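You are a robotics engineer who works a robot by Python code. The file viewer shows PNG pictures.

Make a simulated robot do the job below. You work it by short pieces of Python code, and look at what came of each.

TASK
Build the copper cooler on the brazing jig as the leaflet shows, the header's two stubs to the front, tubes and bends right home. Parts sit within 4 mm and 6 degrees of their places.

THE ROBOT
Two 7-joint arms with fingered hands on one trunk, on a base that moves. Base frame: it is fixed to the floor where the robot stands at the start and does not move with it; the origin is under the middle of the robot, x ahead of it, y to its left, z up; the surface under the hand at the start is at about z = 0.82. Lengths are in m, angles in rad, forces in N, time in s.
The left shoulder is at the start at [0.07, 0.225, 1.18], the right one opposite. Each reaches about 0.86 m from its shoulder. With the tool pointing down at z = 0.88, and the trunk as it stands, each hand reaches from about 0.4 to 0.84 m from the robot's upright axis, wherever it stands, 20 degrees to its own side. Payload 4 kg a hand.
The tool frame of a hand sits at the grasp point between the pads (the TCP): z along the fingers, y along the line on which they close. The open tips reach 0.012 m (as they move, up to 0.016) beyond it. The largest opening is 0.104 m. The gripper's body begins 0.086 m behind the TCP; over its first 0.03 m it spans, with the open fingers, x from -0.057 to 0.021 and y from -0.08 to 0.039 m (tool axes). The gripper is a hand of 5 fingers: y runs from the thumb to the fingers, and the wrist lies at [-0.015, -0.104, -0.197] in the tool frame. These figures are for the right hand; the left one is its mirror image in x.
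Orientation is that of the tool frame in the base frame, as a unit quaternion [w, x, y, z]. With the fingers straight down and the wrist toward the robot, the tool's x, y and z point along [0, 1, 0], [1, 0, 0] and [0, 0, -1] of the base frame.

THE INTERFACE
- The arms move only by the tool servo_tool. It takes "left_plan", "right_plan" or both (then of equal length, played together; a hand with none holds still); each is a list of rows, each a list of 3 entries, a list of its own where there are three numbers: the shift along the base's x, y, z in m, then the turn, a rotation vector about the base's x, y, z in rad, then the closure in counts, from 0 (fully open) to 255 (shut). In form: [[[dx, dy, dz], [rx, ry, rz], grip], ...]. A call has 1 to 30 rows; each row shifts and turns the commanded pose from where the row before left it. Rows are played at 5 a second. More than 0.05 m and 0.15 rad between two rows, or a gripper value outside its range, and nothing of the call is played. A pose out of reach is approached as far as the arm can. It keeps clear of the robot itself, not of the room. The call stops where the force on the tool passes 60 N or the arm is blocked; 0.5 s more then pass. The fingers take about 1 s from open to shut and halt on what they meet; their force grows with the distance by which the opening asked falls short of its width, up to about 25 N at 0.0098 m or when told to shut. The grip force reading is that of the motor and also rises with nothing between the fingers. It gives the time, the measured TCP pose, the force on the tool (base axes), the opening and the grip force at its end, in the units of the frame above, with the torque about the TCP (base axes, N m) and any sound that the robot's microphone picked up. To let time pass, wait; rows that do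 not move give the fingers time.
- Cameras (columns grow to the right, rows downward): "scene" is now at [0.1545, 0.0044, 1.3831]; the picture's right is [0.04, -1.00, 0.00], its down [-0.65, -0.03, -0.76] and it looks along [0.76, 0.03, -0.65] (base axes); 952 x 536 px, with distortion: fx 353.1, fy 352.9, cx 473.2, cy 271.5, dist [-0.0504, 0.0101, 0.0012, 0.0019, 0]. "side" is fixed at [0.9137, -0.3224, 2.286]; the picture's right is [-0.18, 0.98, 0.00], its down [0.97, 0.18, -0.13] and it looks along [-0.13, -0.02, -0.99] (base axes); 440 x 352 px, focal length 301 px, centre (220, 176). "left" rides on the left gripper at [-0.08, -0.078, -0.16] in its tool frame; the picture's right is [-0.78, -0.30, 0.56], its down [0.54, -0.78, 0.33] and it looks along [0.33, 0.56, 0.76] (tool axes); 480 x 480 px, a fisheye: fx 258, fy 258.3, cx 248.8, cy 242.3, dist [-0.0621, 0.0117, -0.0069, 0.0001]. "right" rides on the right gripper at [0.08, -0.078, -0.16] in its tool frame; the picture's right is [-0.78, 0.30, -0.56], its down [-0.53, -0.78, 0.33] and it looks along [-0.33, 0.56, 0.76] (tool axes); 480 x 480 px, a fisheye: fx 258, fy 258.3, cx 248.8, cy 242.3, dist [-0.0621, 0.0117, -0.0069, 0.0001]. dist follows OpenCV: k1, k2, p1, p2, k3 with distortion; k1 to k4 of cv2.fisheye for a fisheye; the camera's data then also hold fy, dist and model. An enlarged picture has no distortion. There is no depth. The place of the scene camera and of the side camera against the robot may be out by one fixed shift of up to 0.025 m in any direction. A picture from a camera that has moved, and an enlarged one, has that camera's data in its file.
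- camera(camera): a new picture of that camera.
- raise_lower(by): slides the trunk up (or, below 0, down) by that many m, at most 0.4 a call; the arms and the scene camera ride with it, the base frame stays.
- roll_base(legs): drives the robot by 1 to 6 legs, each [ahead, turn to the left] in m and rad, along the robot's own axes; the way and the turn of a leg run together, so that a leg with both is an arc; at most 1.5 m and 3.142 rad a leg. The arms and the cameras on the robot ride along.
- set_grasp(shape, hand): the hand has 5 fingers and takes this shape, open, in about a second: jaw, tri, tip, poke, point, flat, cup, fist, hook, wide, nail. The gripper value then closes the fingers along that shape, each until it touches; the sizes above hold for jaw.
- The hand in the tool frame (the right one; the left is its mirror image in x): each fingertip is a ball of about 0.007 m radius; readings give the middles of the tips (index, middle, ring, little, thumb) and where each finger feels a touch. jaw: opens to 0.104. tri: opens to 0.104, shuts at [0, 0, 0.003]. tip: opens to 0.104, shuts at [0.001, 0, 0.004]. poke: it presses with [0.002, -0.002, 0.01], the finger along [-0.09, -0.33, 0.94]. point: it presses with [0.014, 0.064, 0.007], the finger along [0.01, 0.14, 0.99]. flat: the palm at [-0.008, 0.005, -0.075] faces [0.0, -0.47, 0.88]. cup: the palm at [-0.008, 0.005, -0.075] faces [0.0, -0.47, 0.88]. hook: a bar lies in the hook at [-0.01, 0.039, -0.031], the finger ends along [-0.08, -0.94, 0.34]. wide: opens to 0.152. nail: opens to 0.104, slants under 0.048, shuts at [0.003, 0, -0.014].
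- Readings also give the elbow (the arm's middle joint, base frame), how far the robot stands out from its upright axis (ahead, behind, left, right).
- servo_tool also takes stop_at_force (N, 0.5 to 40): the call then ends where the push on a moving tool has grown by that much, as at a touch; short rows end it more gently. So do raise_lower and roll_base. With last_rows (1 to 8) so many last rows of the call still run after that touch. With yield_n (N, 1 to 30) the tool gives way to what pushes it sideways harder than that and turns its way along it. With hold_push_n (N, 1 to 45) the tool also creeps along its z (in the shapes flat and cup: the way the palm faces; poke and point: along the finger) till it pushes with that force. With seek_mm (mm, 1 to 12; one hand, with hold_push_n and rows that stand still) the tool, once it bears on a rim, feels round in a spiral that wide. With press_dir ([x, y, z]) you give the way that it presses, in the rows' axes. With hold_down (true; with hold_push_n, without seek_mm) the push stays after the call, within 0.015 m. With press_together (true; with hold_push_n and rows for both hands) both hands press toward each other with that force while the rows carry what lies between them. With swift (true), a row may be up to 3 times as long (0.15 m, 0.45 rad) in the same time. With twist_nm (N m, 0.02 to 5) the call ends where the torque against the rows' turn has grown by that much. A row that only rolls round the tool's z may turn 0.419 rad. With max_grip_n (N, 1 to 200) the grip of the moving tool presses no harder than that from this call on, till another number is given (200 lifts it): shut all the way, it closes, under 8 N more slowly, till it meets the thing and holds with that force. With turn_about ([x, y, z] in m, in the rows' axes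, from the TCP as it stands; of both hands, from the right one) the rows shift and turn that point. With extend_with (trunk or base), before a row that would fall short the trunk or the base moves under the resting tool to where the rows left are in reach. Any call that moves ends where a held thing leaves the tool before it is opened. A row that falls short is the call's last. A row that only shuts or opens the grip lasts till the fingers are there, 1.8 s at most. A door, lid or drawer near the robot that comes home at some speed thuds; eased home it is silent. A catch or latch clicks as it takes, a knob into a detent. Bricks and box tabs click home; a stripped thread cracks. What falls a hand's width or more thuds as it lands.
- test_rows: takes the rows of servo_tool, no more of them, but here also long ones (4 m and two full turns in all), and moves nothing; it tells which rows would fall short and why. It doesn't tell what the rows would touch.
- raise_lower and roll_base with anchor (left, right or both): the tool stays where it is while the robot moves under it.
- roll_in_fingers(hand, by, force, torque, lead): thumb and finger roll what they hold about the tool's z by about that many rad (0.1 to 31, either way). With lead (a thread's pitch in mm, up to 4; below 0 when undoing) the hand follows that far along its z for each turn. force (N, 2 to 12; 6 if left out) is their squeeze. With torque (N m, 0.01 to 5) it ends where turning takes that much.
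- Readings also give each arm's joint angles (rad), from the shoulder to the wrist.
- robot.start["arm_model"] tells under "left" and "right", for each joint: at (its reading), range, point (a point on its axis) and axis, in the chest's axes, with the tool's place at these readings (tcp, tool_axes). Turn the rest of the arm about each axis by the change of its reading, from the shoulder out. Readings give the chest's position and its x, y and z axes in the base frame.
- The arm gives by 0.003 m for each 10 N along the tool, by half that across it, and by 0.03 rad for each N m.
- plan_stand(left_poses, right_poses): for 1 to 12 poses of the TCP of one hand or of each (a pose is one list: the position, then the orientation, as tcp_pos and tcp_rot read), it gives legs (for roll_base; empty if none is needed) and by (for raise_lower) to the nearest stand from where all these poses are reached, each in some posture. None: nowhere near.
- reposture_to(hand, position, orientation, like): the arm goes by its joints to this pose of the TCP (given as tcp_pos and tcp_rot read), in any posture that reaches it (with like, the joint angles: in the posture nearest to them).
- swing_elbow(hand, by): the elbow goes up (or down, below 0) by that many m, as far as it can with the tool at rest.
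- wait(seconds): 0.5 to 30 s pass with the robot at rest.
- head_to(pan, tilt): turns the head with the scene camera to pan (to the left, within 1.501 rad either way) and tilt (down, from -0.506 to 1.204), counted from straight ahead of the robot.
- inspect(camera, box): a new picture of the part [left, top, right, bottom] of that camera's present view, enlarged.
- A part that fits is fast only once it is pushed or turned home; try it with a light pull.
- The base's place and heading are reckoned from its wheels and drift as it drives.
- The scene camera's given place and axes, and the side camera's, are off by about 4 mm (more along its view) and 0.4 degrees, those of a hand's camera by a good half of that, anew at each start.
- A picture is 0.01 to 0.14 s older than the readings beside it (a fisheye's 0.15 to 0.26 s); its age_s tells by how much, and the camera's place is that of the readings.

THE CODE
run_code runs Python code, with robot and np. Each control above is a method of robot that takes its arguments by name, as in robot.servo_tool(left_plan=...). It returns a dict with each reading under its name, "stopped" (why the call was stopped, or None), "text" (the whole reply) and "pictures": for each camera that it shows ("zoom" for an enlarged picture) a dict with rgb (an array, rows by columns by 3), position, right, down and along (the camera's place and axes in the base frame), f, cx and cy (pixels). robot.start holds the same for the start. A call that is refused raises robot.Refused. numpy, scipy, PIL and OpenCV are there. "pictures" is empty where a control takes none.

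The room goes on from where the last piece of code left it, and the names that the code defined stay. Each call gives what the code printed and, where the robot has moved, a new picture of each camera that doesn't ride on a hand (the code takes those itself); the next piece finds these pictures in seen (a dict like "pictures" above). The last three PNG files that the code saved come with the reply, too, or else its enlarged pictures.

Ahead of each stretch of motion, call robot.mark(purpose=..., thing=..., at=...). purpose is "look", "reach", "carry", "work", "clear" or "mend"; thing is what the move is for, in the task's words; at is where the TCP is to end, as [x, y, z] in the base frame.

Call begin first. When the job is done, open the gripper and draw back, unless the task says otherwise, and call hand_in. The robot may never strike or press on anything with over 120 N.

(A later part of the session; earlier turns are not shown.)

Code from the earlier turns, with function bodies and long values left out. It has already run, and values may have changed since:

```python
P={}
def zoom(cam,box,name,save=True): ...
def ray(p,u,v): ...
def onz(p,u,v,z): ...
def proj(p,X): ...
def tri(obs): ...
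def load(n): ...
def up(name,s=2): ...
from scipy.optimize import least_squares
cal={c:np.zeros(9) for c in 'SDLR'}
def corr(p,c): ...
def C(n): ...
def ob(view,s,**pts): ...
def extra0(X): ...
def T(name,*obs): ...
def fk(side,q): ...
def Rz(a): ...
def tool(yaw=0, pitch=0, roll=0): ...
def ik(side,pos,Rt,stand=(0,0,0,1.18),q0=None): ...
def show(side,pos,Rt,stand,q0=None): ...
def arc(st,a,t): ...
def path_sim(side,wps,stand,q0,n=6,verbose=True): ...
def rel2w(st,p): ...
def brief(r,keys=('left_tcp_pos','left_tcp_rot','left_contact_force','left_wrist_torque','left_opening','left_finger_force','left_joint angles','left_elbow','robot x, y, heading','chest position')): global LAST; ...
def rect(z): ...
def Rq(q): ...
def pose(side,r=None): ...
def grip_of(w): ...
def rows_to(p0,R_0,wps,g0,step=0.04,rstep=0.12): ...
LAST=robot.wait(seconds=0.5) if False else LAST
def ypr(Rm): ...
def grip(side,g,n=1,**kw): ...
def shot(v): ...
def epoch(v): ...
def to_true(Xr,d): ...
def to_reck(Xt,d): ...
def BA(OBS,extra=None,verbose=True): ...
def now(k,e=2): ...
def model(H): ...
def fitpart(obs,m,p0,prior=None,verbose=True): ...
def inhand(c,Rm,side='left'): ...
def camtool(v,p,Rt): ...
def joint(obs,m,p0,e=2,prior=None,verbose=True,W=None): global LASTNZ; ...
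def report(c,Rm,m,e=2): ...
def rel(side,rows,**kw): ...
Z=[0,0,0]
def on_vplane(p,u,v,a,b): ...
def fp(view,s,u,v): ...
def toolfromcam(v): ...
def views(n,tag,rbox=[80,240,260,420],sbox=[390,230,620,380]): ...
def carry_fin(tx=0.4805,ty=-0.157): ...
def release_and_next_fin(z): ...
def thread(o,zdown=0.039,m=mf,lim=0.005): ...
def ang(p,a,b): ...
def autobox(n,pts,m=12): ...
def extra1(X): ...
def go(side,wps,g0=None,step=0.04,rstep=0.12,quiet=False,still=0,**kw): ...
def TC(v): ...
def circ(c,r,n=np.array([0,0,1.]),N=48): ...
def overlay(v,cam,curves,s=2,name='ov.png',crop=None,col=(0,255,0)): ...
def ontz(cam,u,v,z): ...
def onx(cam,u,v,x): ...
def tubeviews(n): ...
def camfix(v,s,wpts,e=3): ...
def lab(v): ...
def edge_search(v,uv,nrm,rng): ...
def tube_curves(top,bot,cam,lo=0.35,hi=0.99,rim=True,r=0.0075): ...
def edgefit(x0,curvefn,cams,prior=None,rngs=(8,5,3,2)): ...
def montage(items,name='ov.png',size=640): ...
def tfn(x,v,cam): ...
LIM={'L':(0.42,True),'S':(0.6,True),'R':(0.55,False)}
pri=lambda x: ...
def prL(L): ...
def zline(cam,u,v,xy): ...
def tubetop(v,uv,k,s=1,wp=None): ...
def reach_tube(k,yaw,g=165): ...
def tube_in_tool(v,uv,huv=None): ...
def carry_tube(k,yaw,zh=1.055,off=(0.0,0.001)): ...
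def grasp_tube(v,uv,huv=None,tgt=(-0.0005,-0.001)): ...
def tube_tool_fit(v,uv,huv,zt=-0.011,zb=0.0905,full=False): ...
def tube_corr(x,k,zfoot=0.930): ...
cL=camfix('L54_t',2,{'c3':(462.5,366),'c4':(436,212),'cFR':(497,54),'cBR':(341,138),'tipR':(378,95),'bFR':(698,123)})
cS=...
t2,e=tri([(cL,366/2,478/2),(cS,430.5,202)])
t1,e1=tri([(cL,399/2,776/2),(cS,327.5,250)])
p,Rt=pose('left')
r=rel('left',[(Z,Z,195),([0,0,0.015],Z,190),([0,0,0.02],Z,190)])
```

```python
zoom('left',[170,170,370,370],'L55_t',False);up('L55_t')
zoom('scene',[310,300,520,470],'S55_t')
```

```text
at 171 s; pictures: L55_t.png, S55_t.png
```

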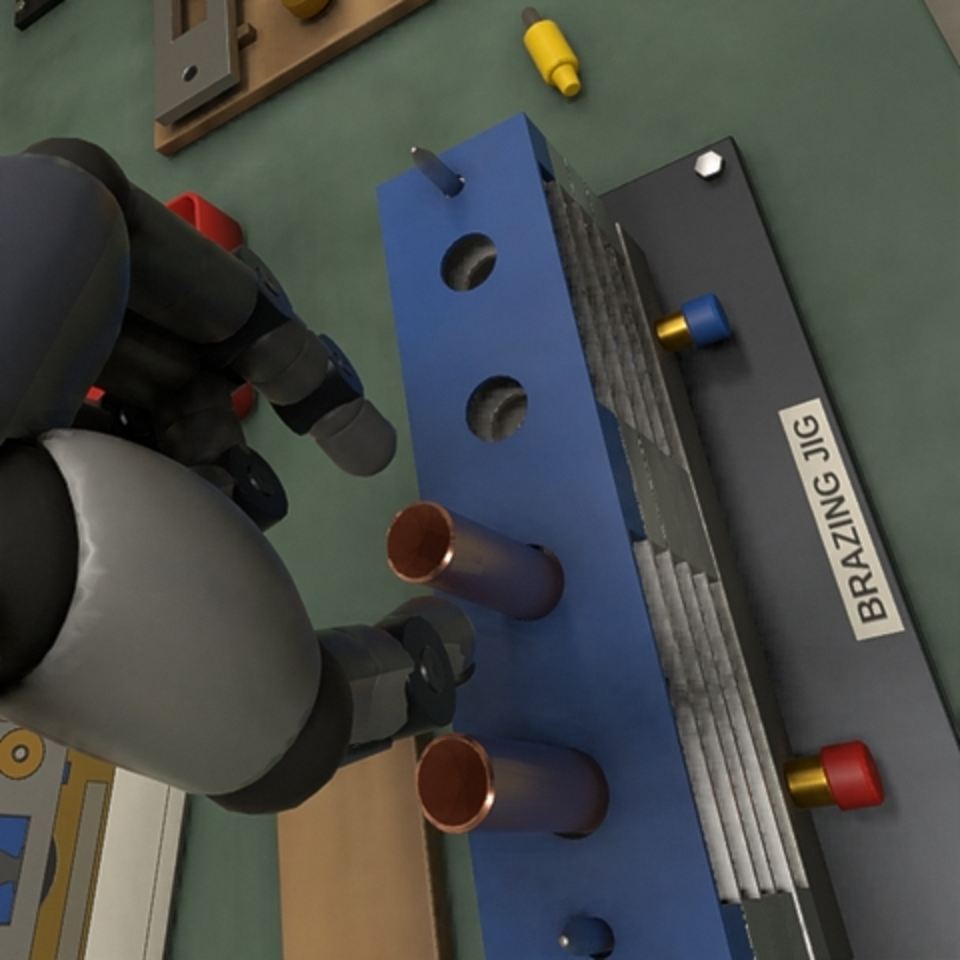

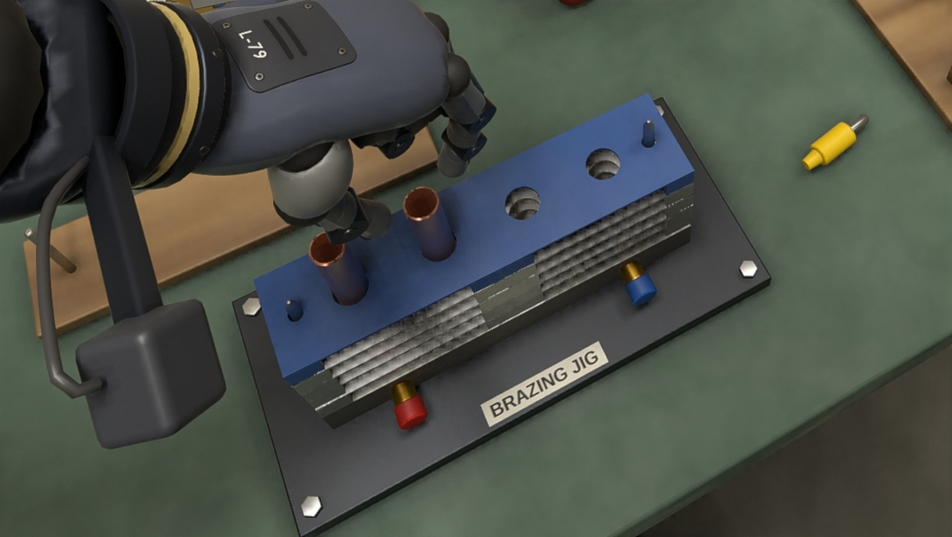

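```python
PL=['c1','c2','c3','c4','cFL','cFR','cBL','cBR']
def jointfit(obs):
    """obs: {view:(scale,{key:(u,v)})}; plate keys may shift; returns cams and plate shift"""
    vs=list(obs); c0=(now('c2',3)+now('c3',3))/2
    def W(k,s):
        y=now(k,3).copy()
        if k in PL: d=y-c0; y=y+np.array([s[0]-s[2]*d[1],s[1]+s[2]*d[0],0])
        return y
    def cam(i,x):
        c=cal[vs[i][0]].copy(); c[:6]+=x[3+6*i:9+6*i]; return corr(P[vs[i]],c)
    def res(x):
        r=[]
        for i,v in enumerate(vs):
            s,w=obs[v]; r.append(((proj(cam(i,x),[W(k,x[:3]) for k in w])-np.array(list(w.values()))/s)/0.4).ravel()); r.append(x[3+6*i:9+6*i]/np.array([.002]*3+[.001]*3))
        r.append(x[:3]/[0.003,0.003,0.03]); return np.concatenate(r)
    sol=least_squares(res,np.zeros(3+6*len(vs)),x_scale=0.001,loss='soft_l1',f_scale=2)
    print('plate shift',sol.x[:3],'rms',0.4*np.sqrt((sol.fun**2).mean()))
    return {v:cam(i,sol.x) for i,v in enumerate(vs)},{k:W(k,sol.x[:3]) for k in PL}
cams,Wp=jointfit({'L55_t':(2,{'c3':(496.5,409),'c4':(468.5,261.5),'cFR':(524,112),'cBR':(376,187),'tipR':(414,150),'tipL':(564,941),'bFR':(709,164)}),
 'S55_t':(1,{'c3':(522.5,203),'c4':(602.5,164),'cBL':(254,279),'cFL':(282,377),'cFR':(693,171),'cBR':(648,94),'tipL':(289,300.5),'tipR':(649,121),'bFL':(311.5,506.5),'bFR':(748.3,269),'bBL':(251.5,306)})})
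print(Wp)
for a,b in (((421,542),(421,203.5)),((455,783),(326,248))):
    t,e=tri([(cams['L55_t'],a[0]/2,a[1]/2),(cams['S55_t'],*b)])
    x=edgefit(np.r_[t],lambda x,v_,cam:[circ(x[:3],0.0079,N=40)],cams,rngs=(2,1.5)); print(t,e,x)
```

```text
plate shift [ 0.0002  0.001  -0.0006] rms 0.5022152503190341
{'c1': array([ 0.4797, -0.0875,  0.926 ]), 'c2': array([ 0.4789, -0.1316,  0.926 ]), 'c3': array([ 0.4779, -0.1756,  0.926 ]), 'c4': array([ 0.477 , -0.2194,  0.926 ]), 'cFL': array([ 0.4556, -0.0483,  0.9259]), 'cFR': array([ 0.4514, -0.2573,  0.9259]), 'cBL': array([ 0.5057, -0.0492,  0.9259]), 'cBR': array([ 0.5012, -0.2588,  0.9258])}
 edge fit median |r| 0.19
[ 0.479  -0.1312  0.9729] [0.0, 0.0] [ 0.4788 -0.1312  0.973 ]
 edge fit median |r| 0.21
[ 0.4788 -0.0879  0.9748] [0.0002, 0.0002] [ 0.4793 -0.0882  0.9736]
at 171 s; pictures: none, as the robot has not moved
```

```python
r=reach_tube('t3',-0.5)
zoom('left',[170,170,370,370],'L56_t',False);up('L56_t')
```

```text
stopped: None | clock 175.6
  left_tcp_pos [0.8725, 0.337, 0.9849]
  left_contact_force [0.3, -0.3, 0.3]
  left_wrist_torque [0.03, -0.01, 0.03]
  left_opening 0.0353
  left_finger_force 0.0
  left_joint angles [1.061, 1.36, -1.138, 0.981, 1.897, -0.904, -0.641]
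  left_elbow [0.4806, 0.3863, 1.2194]
  chest position [0.1259, -0.0547, 1.253]
  >> left joints allow a turn about the tool's z of: [0.524, -2.443]
  ypr [-0.503   0.0045 -0.0003]
at 176 s; pictures: scene, side, L56_t.png
```

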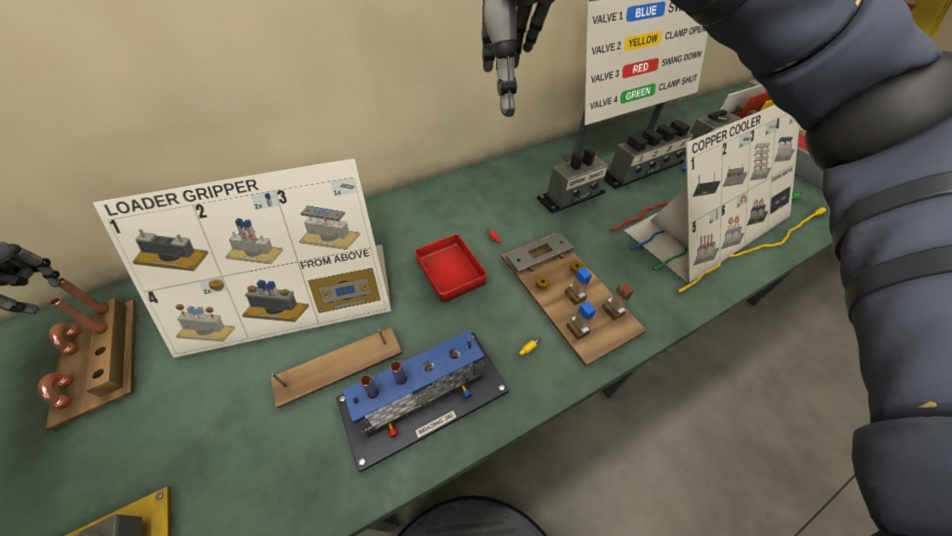

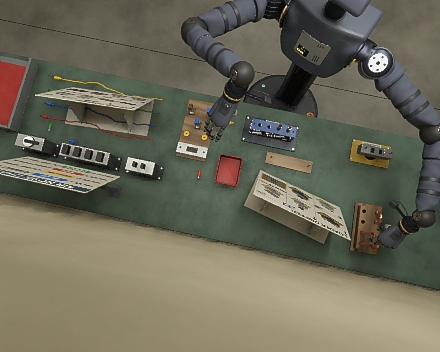

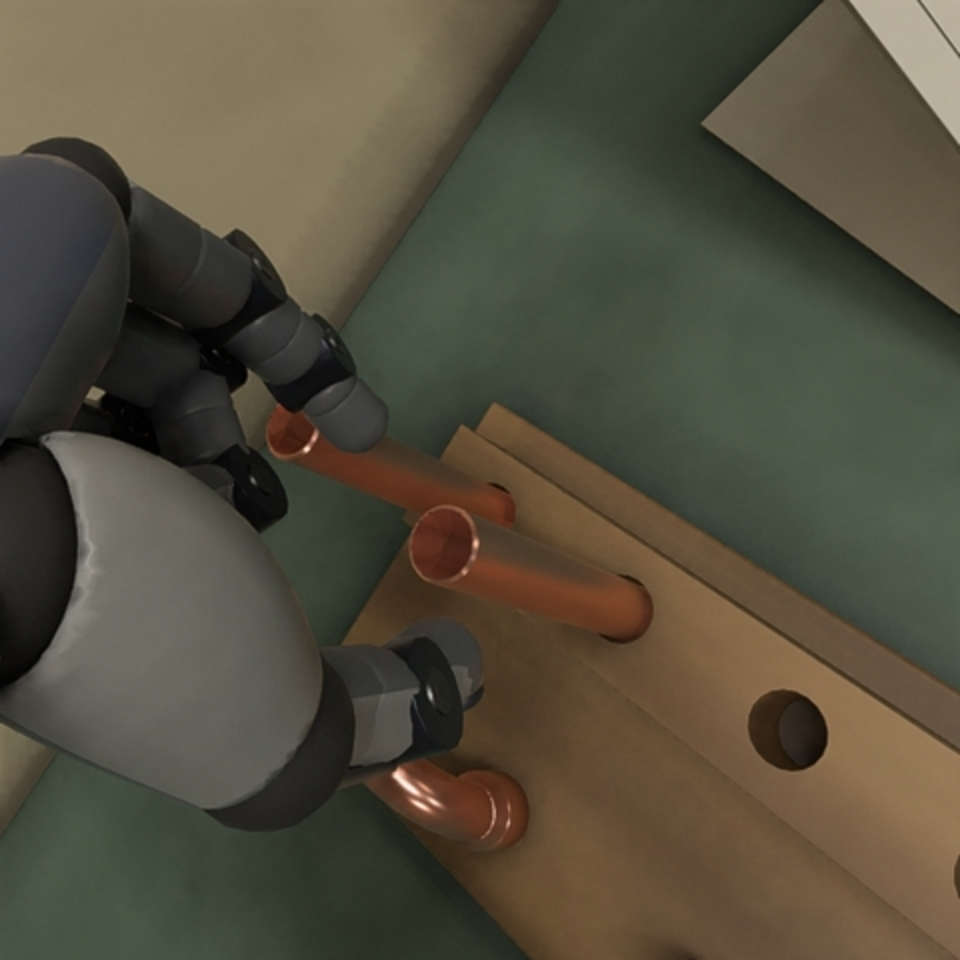

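```python
t,Rc=tube_in_tool('L56_t',(444,543.5),(622,608))
tc=TC('L56_t'); print('t4',onz(tc,293/2,432/2,t[2]))
```

```text
edge fit median |r| 0.07
tool [0.0004 0.0009 0.0234] [-0.0005 -0.0003  0.0207] pc [0.8726 0.3375 0.9849] [0.8725 0.337  0.9849]
hole [0.0012 0.0009 0.1249]
t4 [0.0263 0.0432 0.0234]
at 176 s; pictures: none, as the robot has not moved
```

```python
d=Rc@np.array([t[0]-0.0008,t[1]-0.0005,0]); dz=t[2]+0.011; print(d,dz)
r=rel('left',[([d[0],d[1],-0.01],Z,175),([0,0,-(dz-0.01)*0.6],Z,182),([0,0,-(dz-0.01)*0.4],Z,190),(Z,Z,190)])
zoom('left',[170,170,370,370],'L57_t',False);up('L57_t')
```

```text
[ 0.0002 -0.0005  0.    ] 0.0344045942323906
stopped: None | clock 176.9
  left_tcp_pos [0.8743, 0.3387, 0.9498]
  left_contact_force [-0.3, 0.1, 0.4]
  left_wrist_torque [-0.01, 0.01, 0.0]
  left_opening 0.0246
  >> left joints allow a turn about the tool's z of: [0.349, -2.443]
  ypr [-0.503   0.0045 -0.0003]
at 177 s; pictures: scene, side, L57_t.png
```

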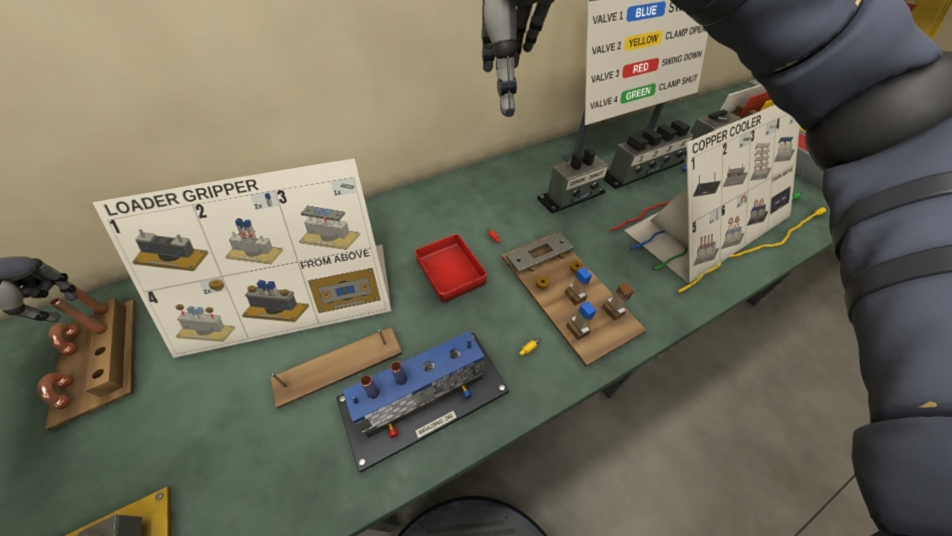

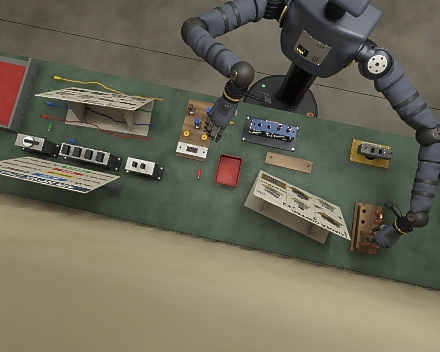

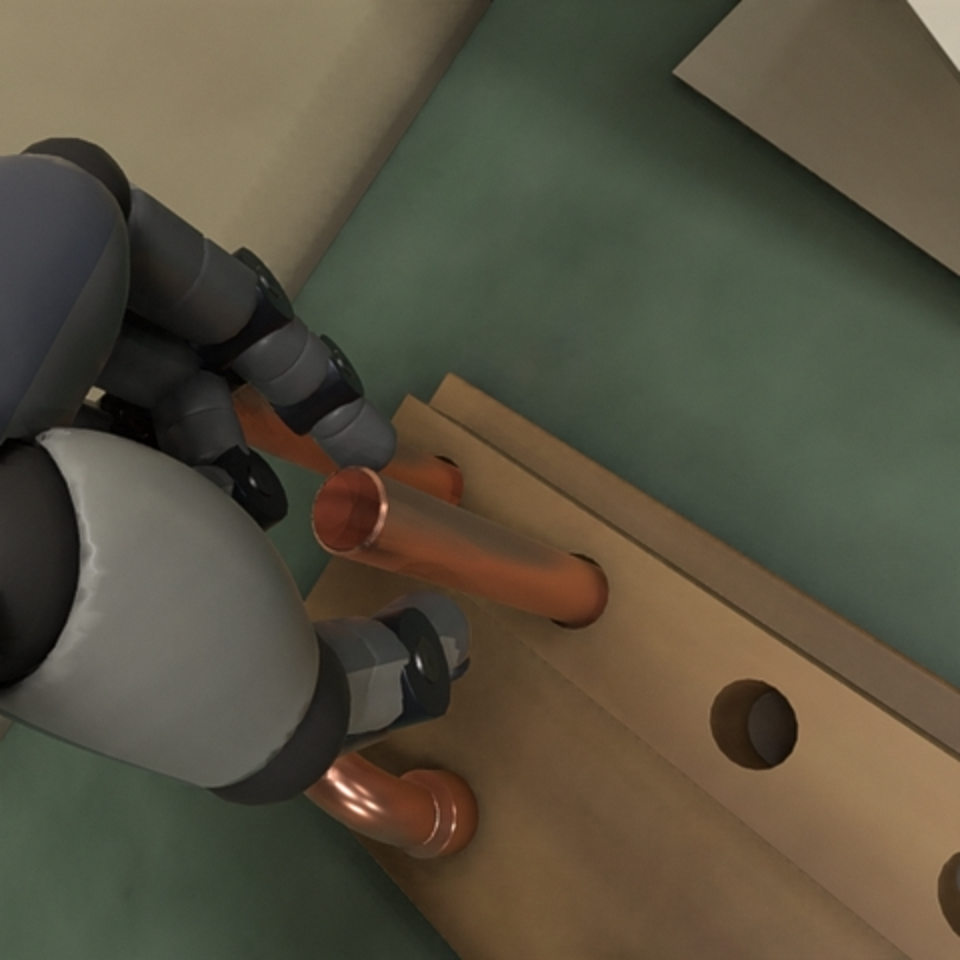

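```python
t,Rc=tube_in_tool('L57_t',(350,510),(576,591)); print(LAST['left_fingertips'])
```

```text
edge fit median |r| 0.14
tool [-0.0005  0.0002 -0.0118] [-0.0003  0.0001 -0.0117] pc [0.8744 0.3377 0.9496] [0.8743 0.3387 0.9498]
hole [0.0002 0.0003 0.0897]
[[-0.0005, 0.02, 0.0039], [0.0085, -0.0039, -0.0471], [0.0255, -0.0069, -0.0553], [0.0358, -0.0075, -0.0617], [0.0008, -0.0209, 0.0026]]
at 177 s; pictures: none, as the robot has not moved
```

```python
d=Rc@np.array([-0.0007,0,0])
r=rel('left',[(d,Z,197),(Z,Z,255)],max_grip_n=12)
print(r['left_fingertips'][0],r['left_fingertips'][4],r.get('left_touch'),r['left_finger_force'],r['left_opening'])
zoom('left',[170,170,370,370],'L58_t',False);up('L58_t')
```

```text
stopped: None | clock 178.6
  left_tcp_pos [0.8734, 0.3376, 0.9493]
  left_contact_force [-0.8, 0.0, 0.7]
  left_wrist_torque [-0.05, -0.01, 0.03]
  left_opening 0.0085
  >> left_touch: [[0.0001, 0.0064, 0.0043], -, -, -, [-0.0004, -0.0092, 0.0034]]
  >> left joints allow a turn about the tool's z of: [0.349, -2.443]
  ypr [-0.503   0.0045 -0.0003]
[-0.0008, 0.0105, 0.004] [0.0003, -0.0144, 0.0032] [[0.0001, 0.0064, 0.0043], None, None, None, [-0.0004, -0.0092, 0.0034]] 12.0 0.0085
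at 179 s; pictures: scene, side, L58_t.png
```

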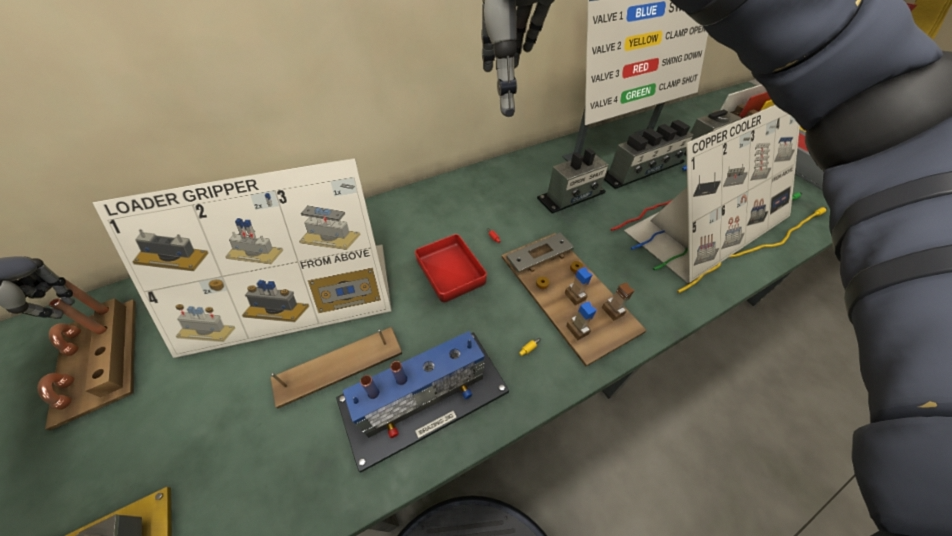

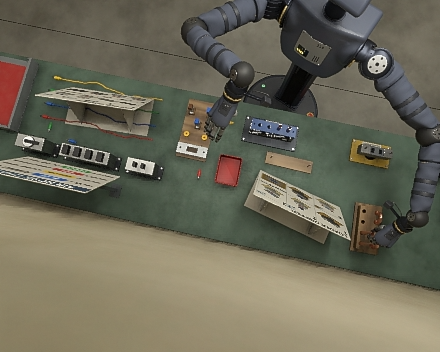

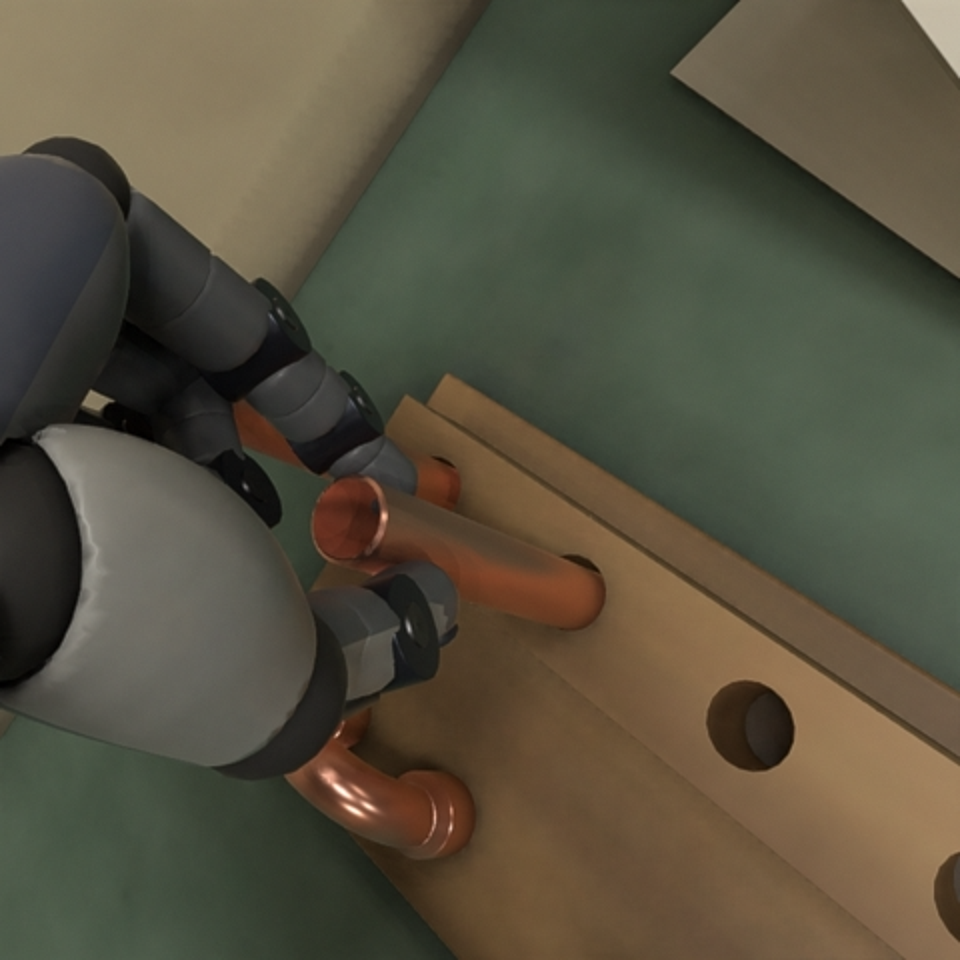

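```python
def carry_tube2(c,yaw,zh=1.053,off=(0.0,0.0),bias=(0.004,-0.002)):
    p,Rt=pose('left'); Rg=tool(yaw); t=np.array([c[0]+bias[0],c[1]+bias[1],zh])-Rg@np.array([off[0],off[1],0])
    robot.mark(purpose='carry',thing='tube',at=[t[0],t[1],0.96])
    y0=ypr(Rt)[0]
    return go('left',[(p+[0,0,0.012],None,None,0.006),(p+[0,0,0.045],None,None,0.017),([0.77,0.29,1.055],tool(0.8*y0+0.2*yaw),None),([0.56,c[1]+0.025,1.07],tool(yaw+0.08),None,0.045),(t+[0.012,0.003,0.004],Rg,None,0.035),(t,Rg,None)],still=2,rstep=0.14)
r=carry_tube2(Wp['c3'],-1.1,off=(0,-0.001))
print(r['left_fingertips'][0],r['left_fingertips'][4],r.get('left_touch'),r['left_finger_force'],r['left_opening'])
tubeviews(59)
```

```text
stopped: None | clock 183.8
  left_tcp_pos [0.4836, -0.18, 1.0547]
  left_contact_force [0.2, 0.5, -0.6]
  left_wrist_torque [0.01, -0.02, 0.03]
  left_opening 0.009
  left_finger_force 11.9
  left_joint angles [1.278, 0.63, -1.274, 2.417, 0.955, -1.485, 1.011]
  left_elbow [0.5952, 0.1793, 1.1749]
  chest position [0.1252, -0.0555, 1.2488]
  >> left_mean force: [-0.33, -0.06, -0.37]
  >> left_touch: [[-0.0012, 0.0057, 0.0034], -, -, -, [-0.0006, -0.0096, 0.0031]]
  >> right_mean force: [-0.16, -0.05, -0.21]
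  >> left joints allow a turn about the tool's z of: [4.014, -1.745]
  ypr [-1.0964 -0.0053 -0.0049]
[-0.002, 0.0101, 0.0034] [-0.0002, -0.0148, 0.0025] [[-0.0012, 0.0057, 0.0034], None, None, None, [-0.0006, -0.0096, 0.0031]] 11.9 0.009
at 184 s; pictures: scene, side, L59_t.png, S59_t.png, R59_t.png
```

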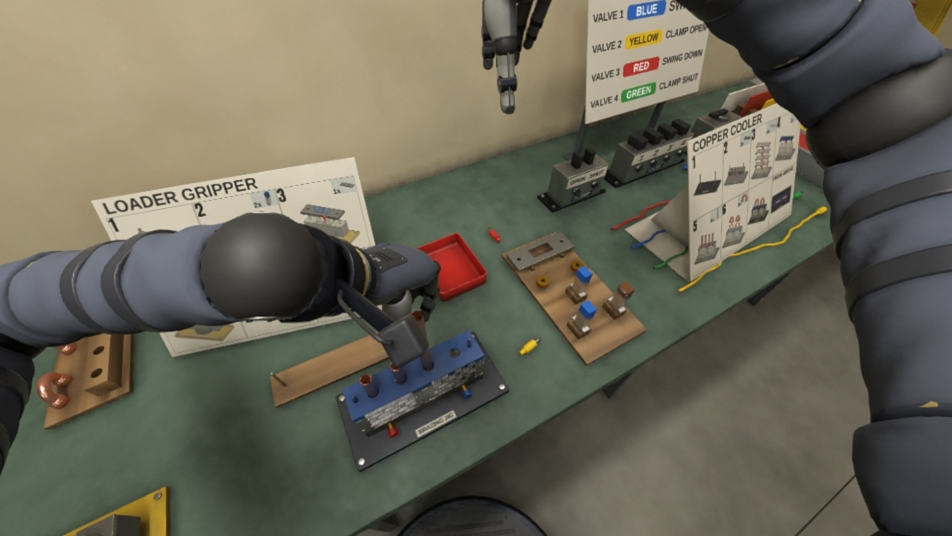

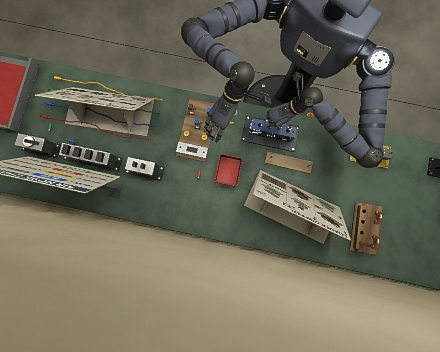

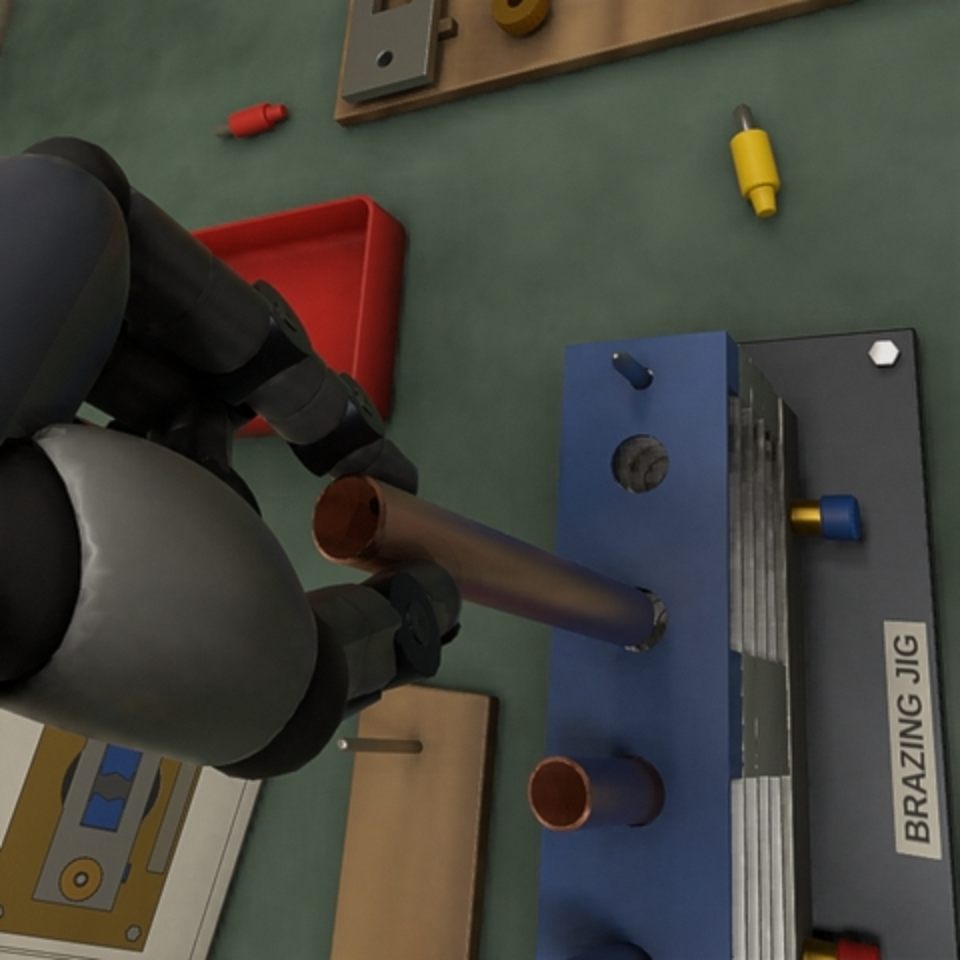

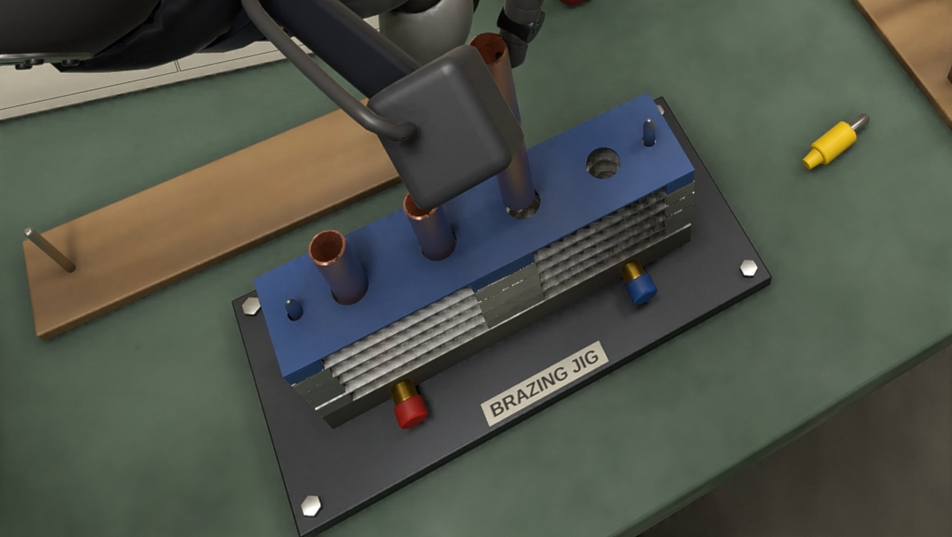

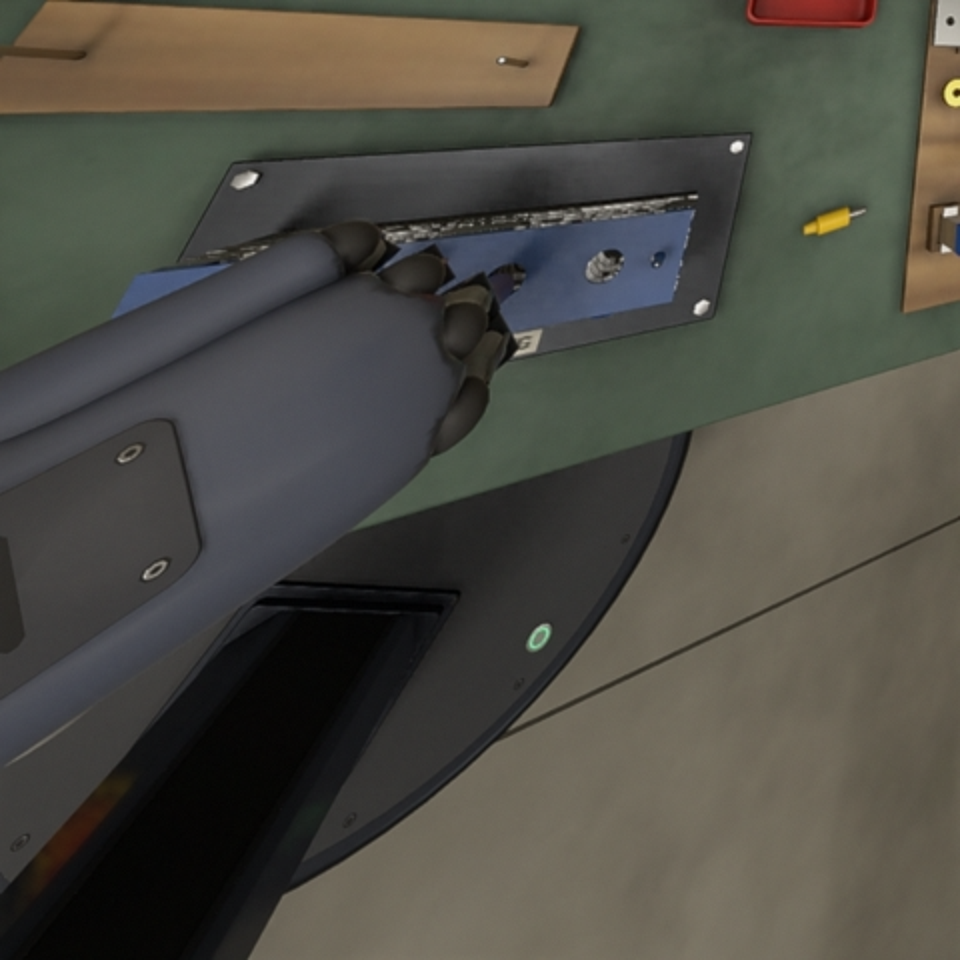

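```python
cams,Wq=jointfit({'L59_t':(2,{'c4':(640,463.5),'cFR':(726,331),'cBR':(565,346),'tipR':(616,355),'bFR':(883,353)}),
 'S59_t':(1,{'c4':(603,163),'cBL':(254,278),'cFL':(282.5,376),'cFR':(693.5,170),'cBR':(648,93),'tipL':(289,299.5),'tipR':(649,120),'bFL':(311,505.5),'bFR':(748.3,268),'bBL':(251,305.5)}),
 'R59_t':(2,{'c4':(604,266),'bBL':(244,180),'bBR':(737,147),'bFR':(702,307.5)})})
def held_top(v,cam,uv,zt):
    tc=TC(v); t=onz(tc,uv[0]/2,uv[1]/2,zt); dist=np.linalg.norm(t-np.array(tc['position']))
    o,d=ray(cam,uv[0]/2,uv[1]/2); return o+d/np.linalg.norm(d)*dist,t
top,tt=held_top('L59_t',cams['L59_t'],(349.5,519.5),-0.0122); print(top,tt, tri([(cams['L59_t'],349.5/2,519.5/2),(cams['S59_t'],488,50)]))
bot=onz(cams['L59_t'],627/2,616/2,top[2]-0.131); print(bot, onz(cams['S59_t'],518,192,top[2]-0.131))
LIM0=dict(LIM); LIM['S']=(0.8,False); LIM['R']=(0.93,False)
z0=top[2]
x=edgefit(np.r_[top,bot,0.0079],tfn,cams,prior=lambda x:np.r_[prL(0.131)(x),[(x[2]-z0)/0.0005]*6],rngs=(3,2,2)); print(x,Wq['c3'],pose('left')[0])
montage([(v,c,tfn(x,v,c)) for v,c in cams.items()])
```

```text
plate shift [0.0002 0.0009 0.    ] rms 0.39115635049048697
[ 0.4805 -0.1772  1.0656] [-0.     -0.0015 -0.0122] (array([ 0.4699, -0.1741,  1.081 ]), [0.0001, 0.0001])
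[ 0.4775 -0.1757  0.9346] [ 0.4799 -0.1748  0.9346]
 edge fit median |r| 0.31
[ 0.4803 -0.1778  1.0656  0.4781 -0.1752  0.9346  0.0079] [ 0.4779 -0.1756  0.926 ] [ 0.4836 -0.18    1.0547]
at 184 s; pictures: ov.png
```

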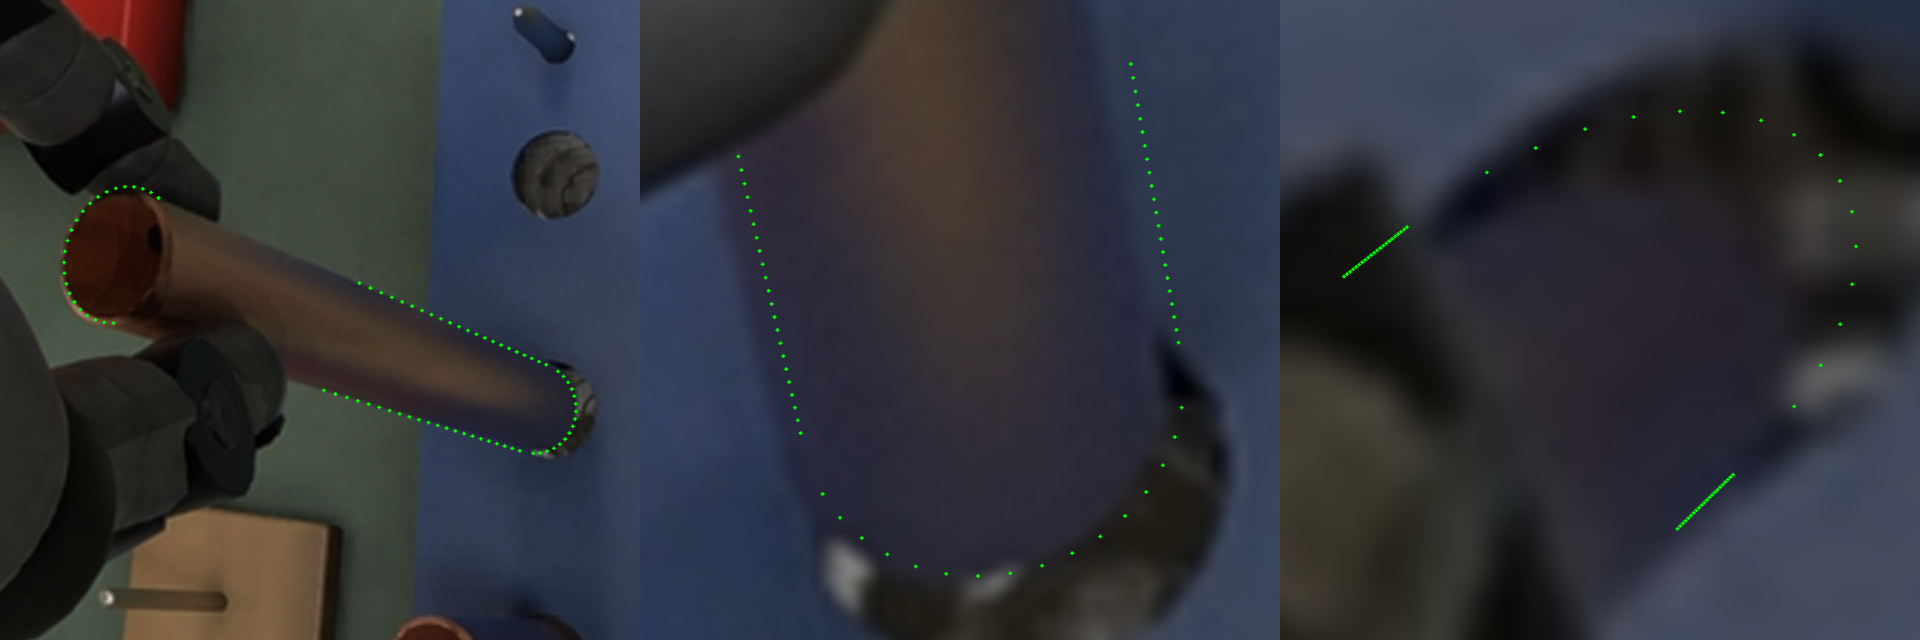

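```python
for z0 in (1.068,1.070,1.072):
    top=onz(cams['L59_t'],349.5/2,519.5/2,z0); bot=onz(cams['L59_t'],627/2,616/2,z0-0.131)
    x=edgefit(np.r_[top,bot,0.0079],tfn,cams,prior=lambda x:np.r_[prL(0.131)(x),[(x[2]-z0)/0.004]],rngs=(3,2,2)); print(x)
montage([(v,c,tfn(x,v,c)) for v,c in cams.items()])
```

```text
edge fit median |r| 0.24
[ 0.4778 -0.1769  1.0689  0.4767 -0.1749  0.9379  0.0079]
 edge fit median |r| 0.26
[ 0.4776 -0.1768  1.0692  0.4766 -0.1749  0.9382  0.0079]
 edge fit median |r| 0.27
[ 0.4775 -0.1767  1.0693  0.4766 -0.1749  0.9383  0.0079]
at 184 s; pictures: ov.png
```

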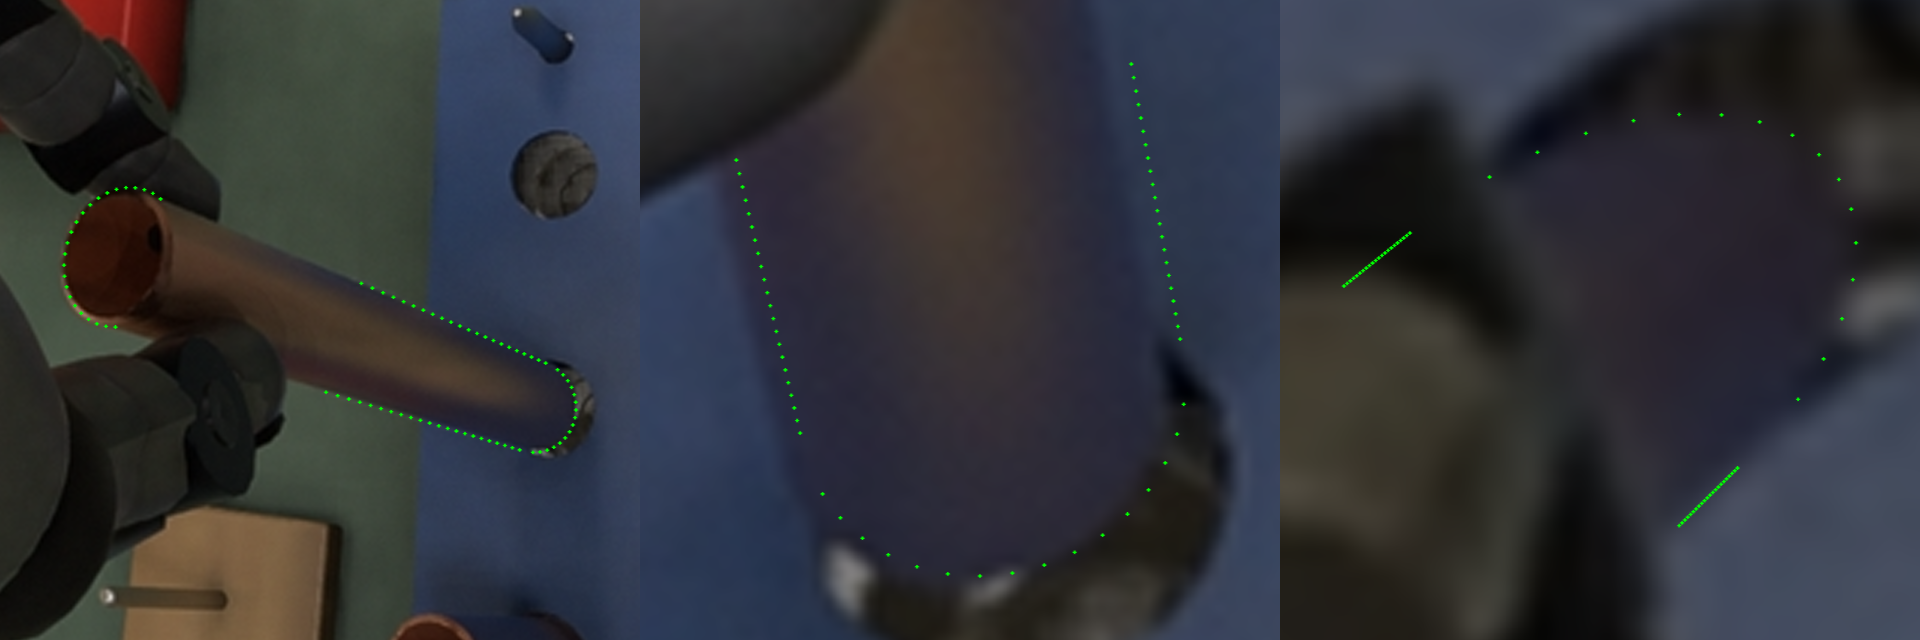

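```python
def tube_corr2(x,c,zfoot=0.930):
    top,bot=x[:3],x[3:6]; a=(bot-top)/np.linalg.norm(bot-top)
    rv=np.cross(a,[0,0,-1.0]); piv=top+a*0.014
    d=np.array([c[0]-piv[0],c[1]-piv[1],zfoot-bot[2]]); print('d',d,'rv',rv)
    return d,rv
x[1]+=0.0004;x[4]+=0.0004
d,rv=tube_corr2(x,Wq['c3'])
r=rel('left',[(d*[0.6,0.6,0.4],rv*0.6,None),(d*[0.4,0.4,0.6],rv*0.4,None),(Z,Z,None),(Z,Z,None)])
tubeviews(60)
```

```text
d [ 0.0005  0.0005 -0.0083] rv [-0.014  -0.0067 -0.    ]
stopped: None | clock 184.7
  left_tcp_pos [0.483, -0.1792, 1.0466]
  left_contact_force [-0.9, -0.2, -0.4]
  left_wrist_torque [-0.01, -0.03, -0.02]
  left_opening 0.0089
  >> left_mean force: [-0.43, 0.24, -0.21]
  >> left_touch: [[-0.0013, 0.0067, 0.0037], -, -, -, [-0.0017, -0.0094, 0.0026]]
  >> right_mean force: [0.25, -0.19, -0.14]
  >> left joints allow a turn about the tool's z of: [4.014, -1.745]
  ypr [-1.0963  0.0117 -0.0028]
at 185 s; pictures: scene, side, L60_t.png, S60_t.png, R60_t.png
```

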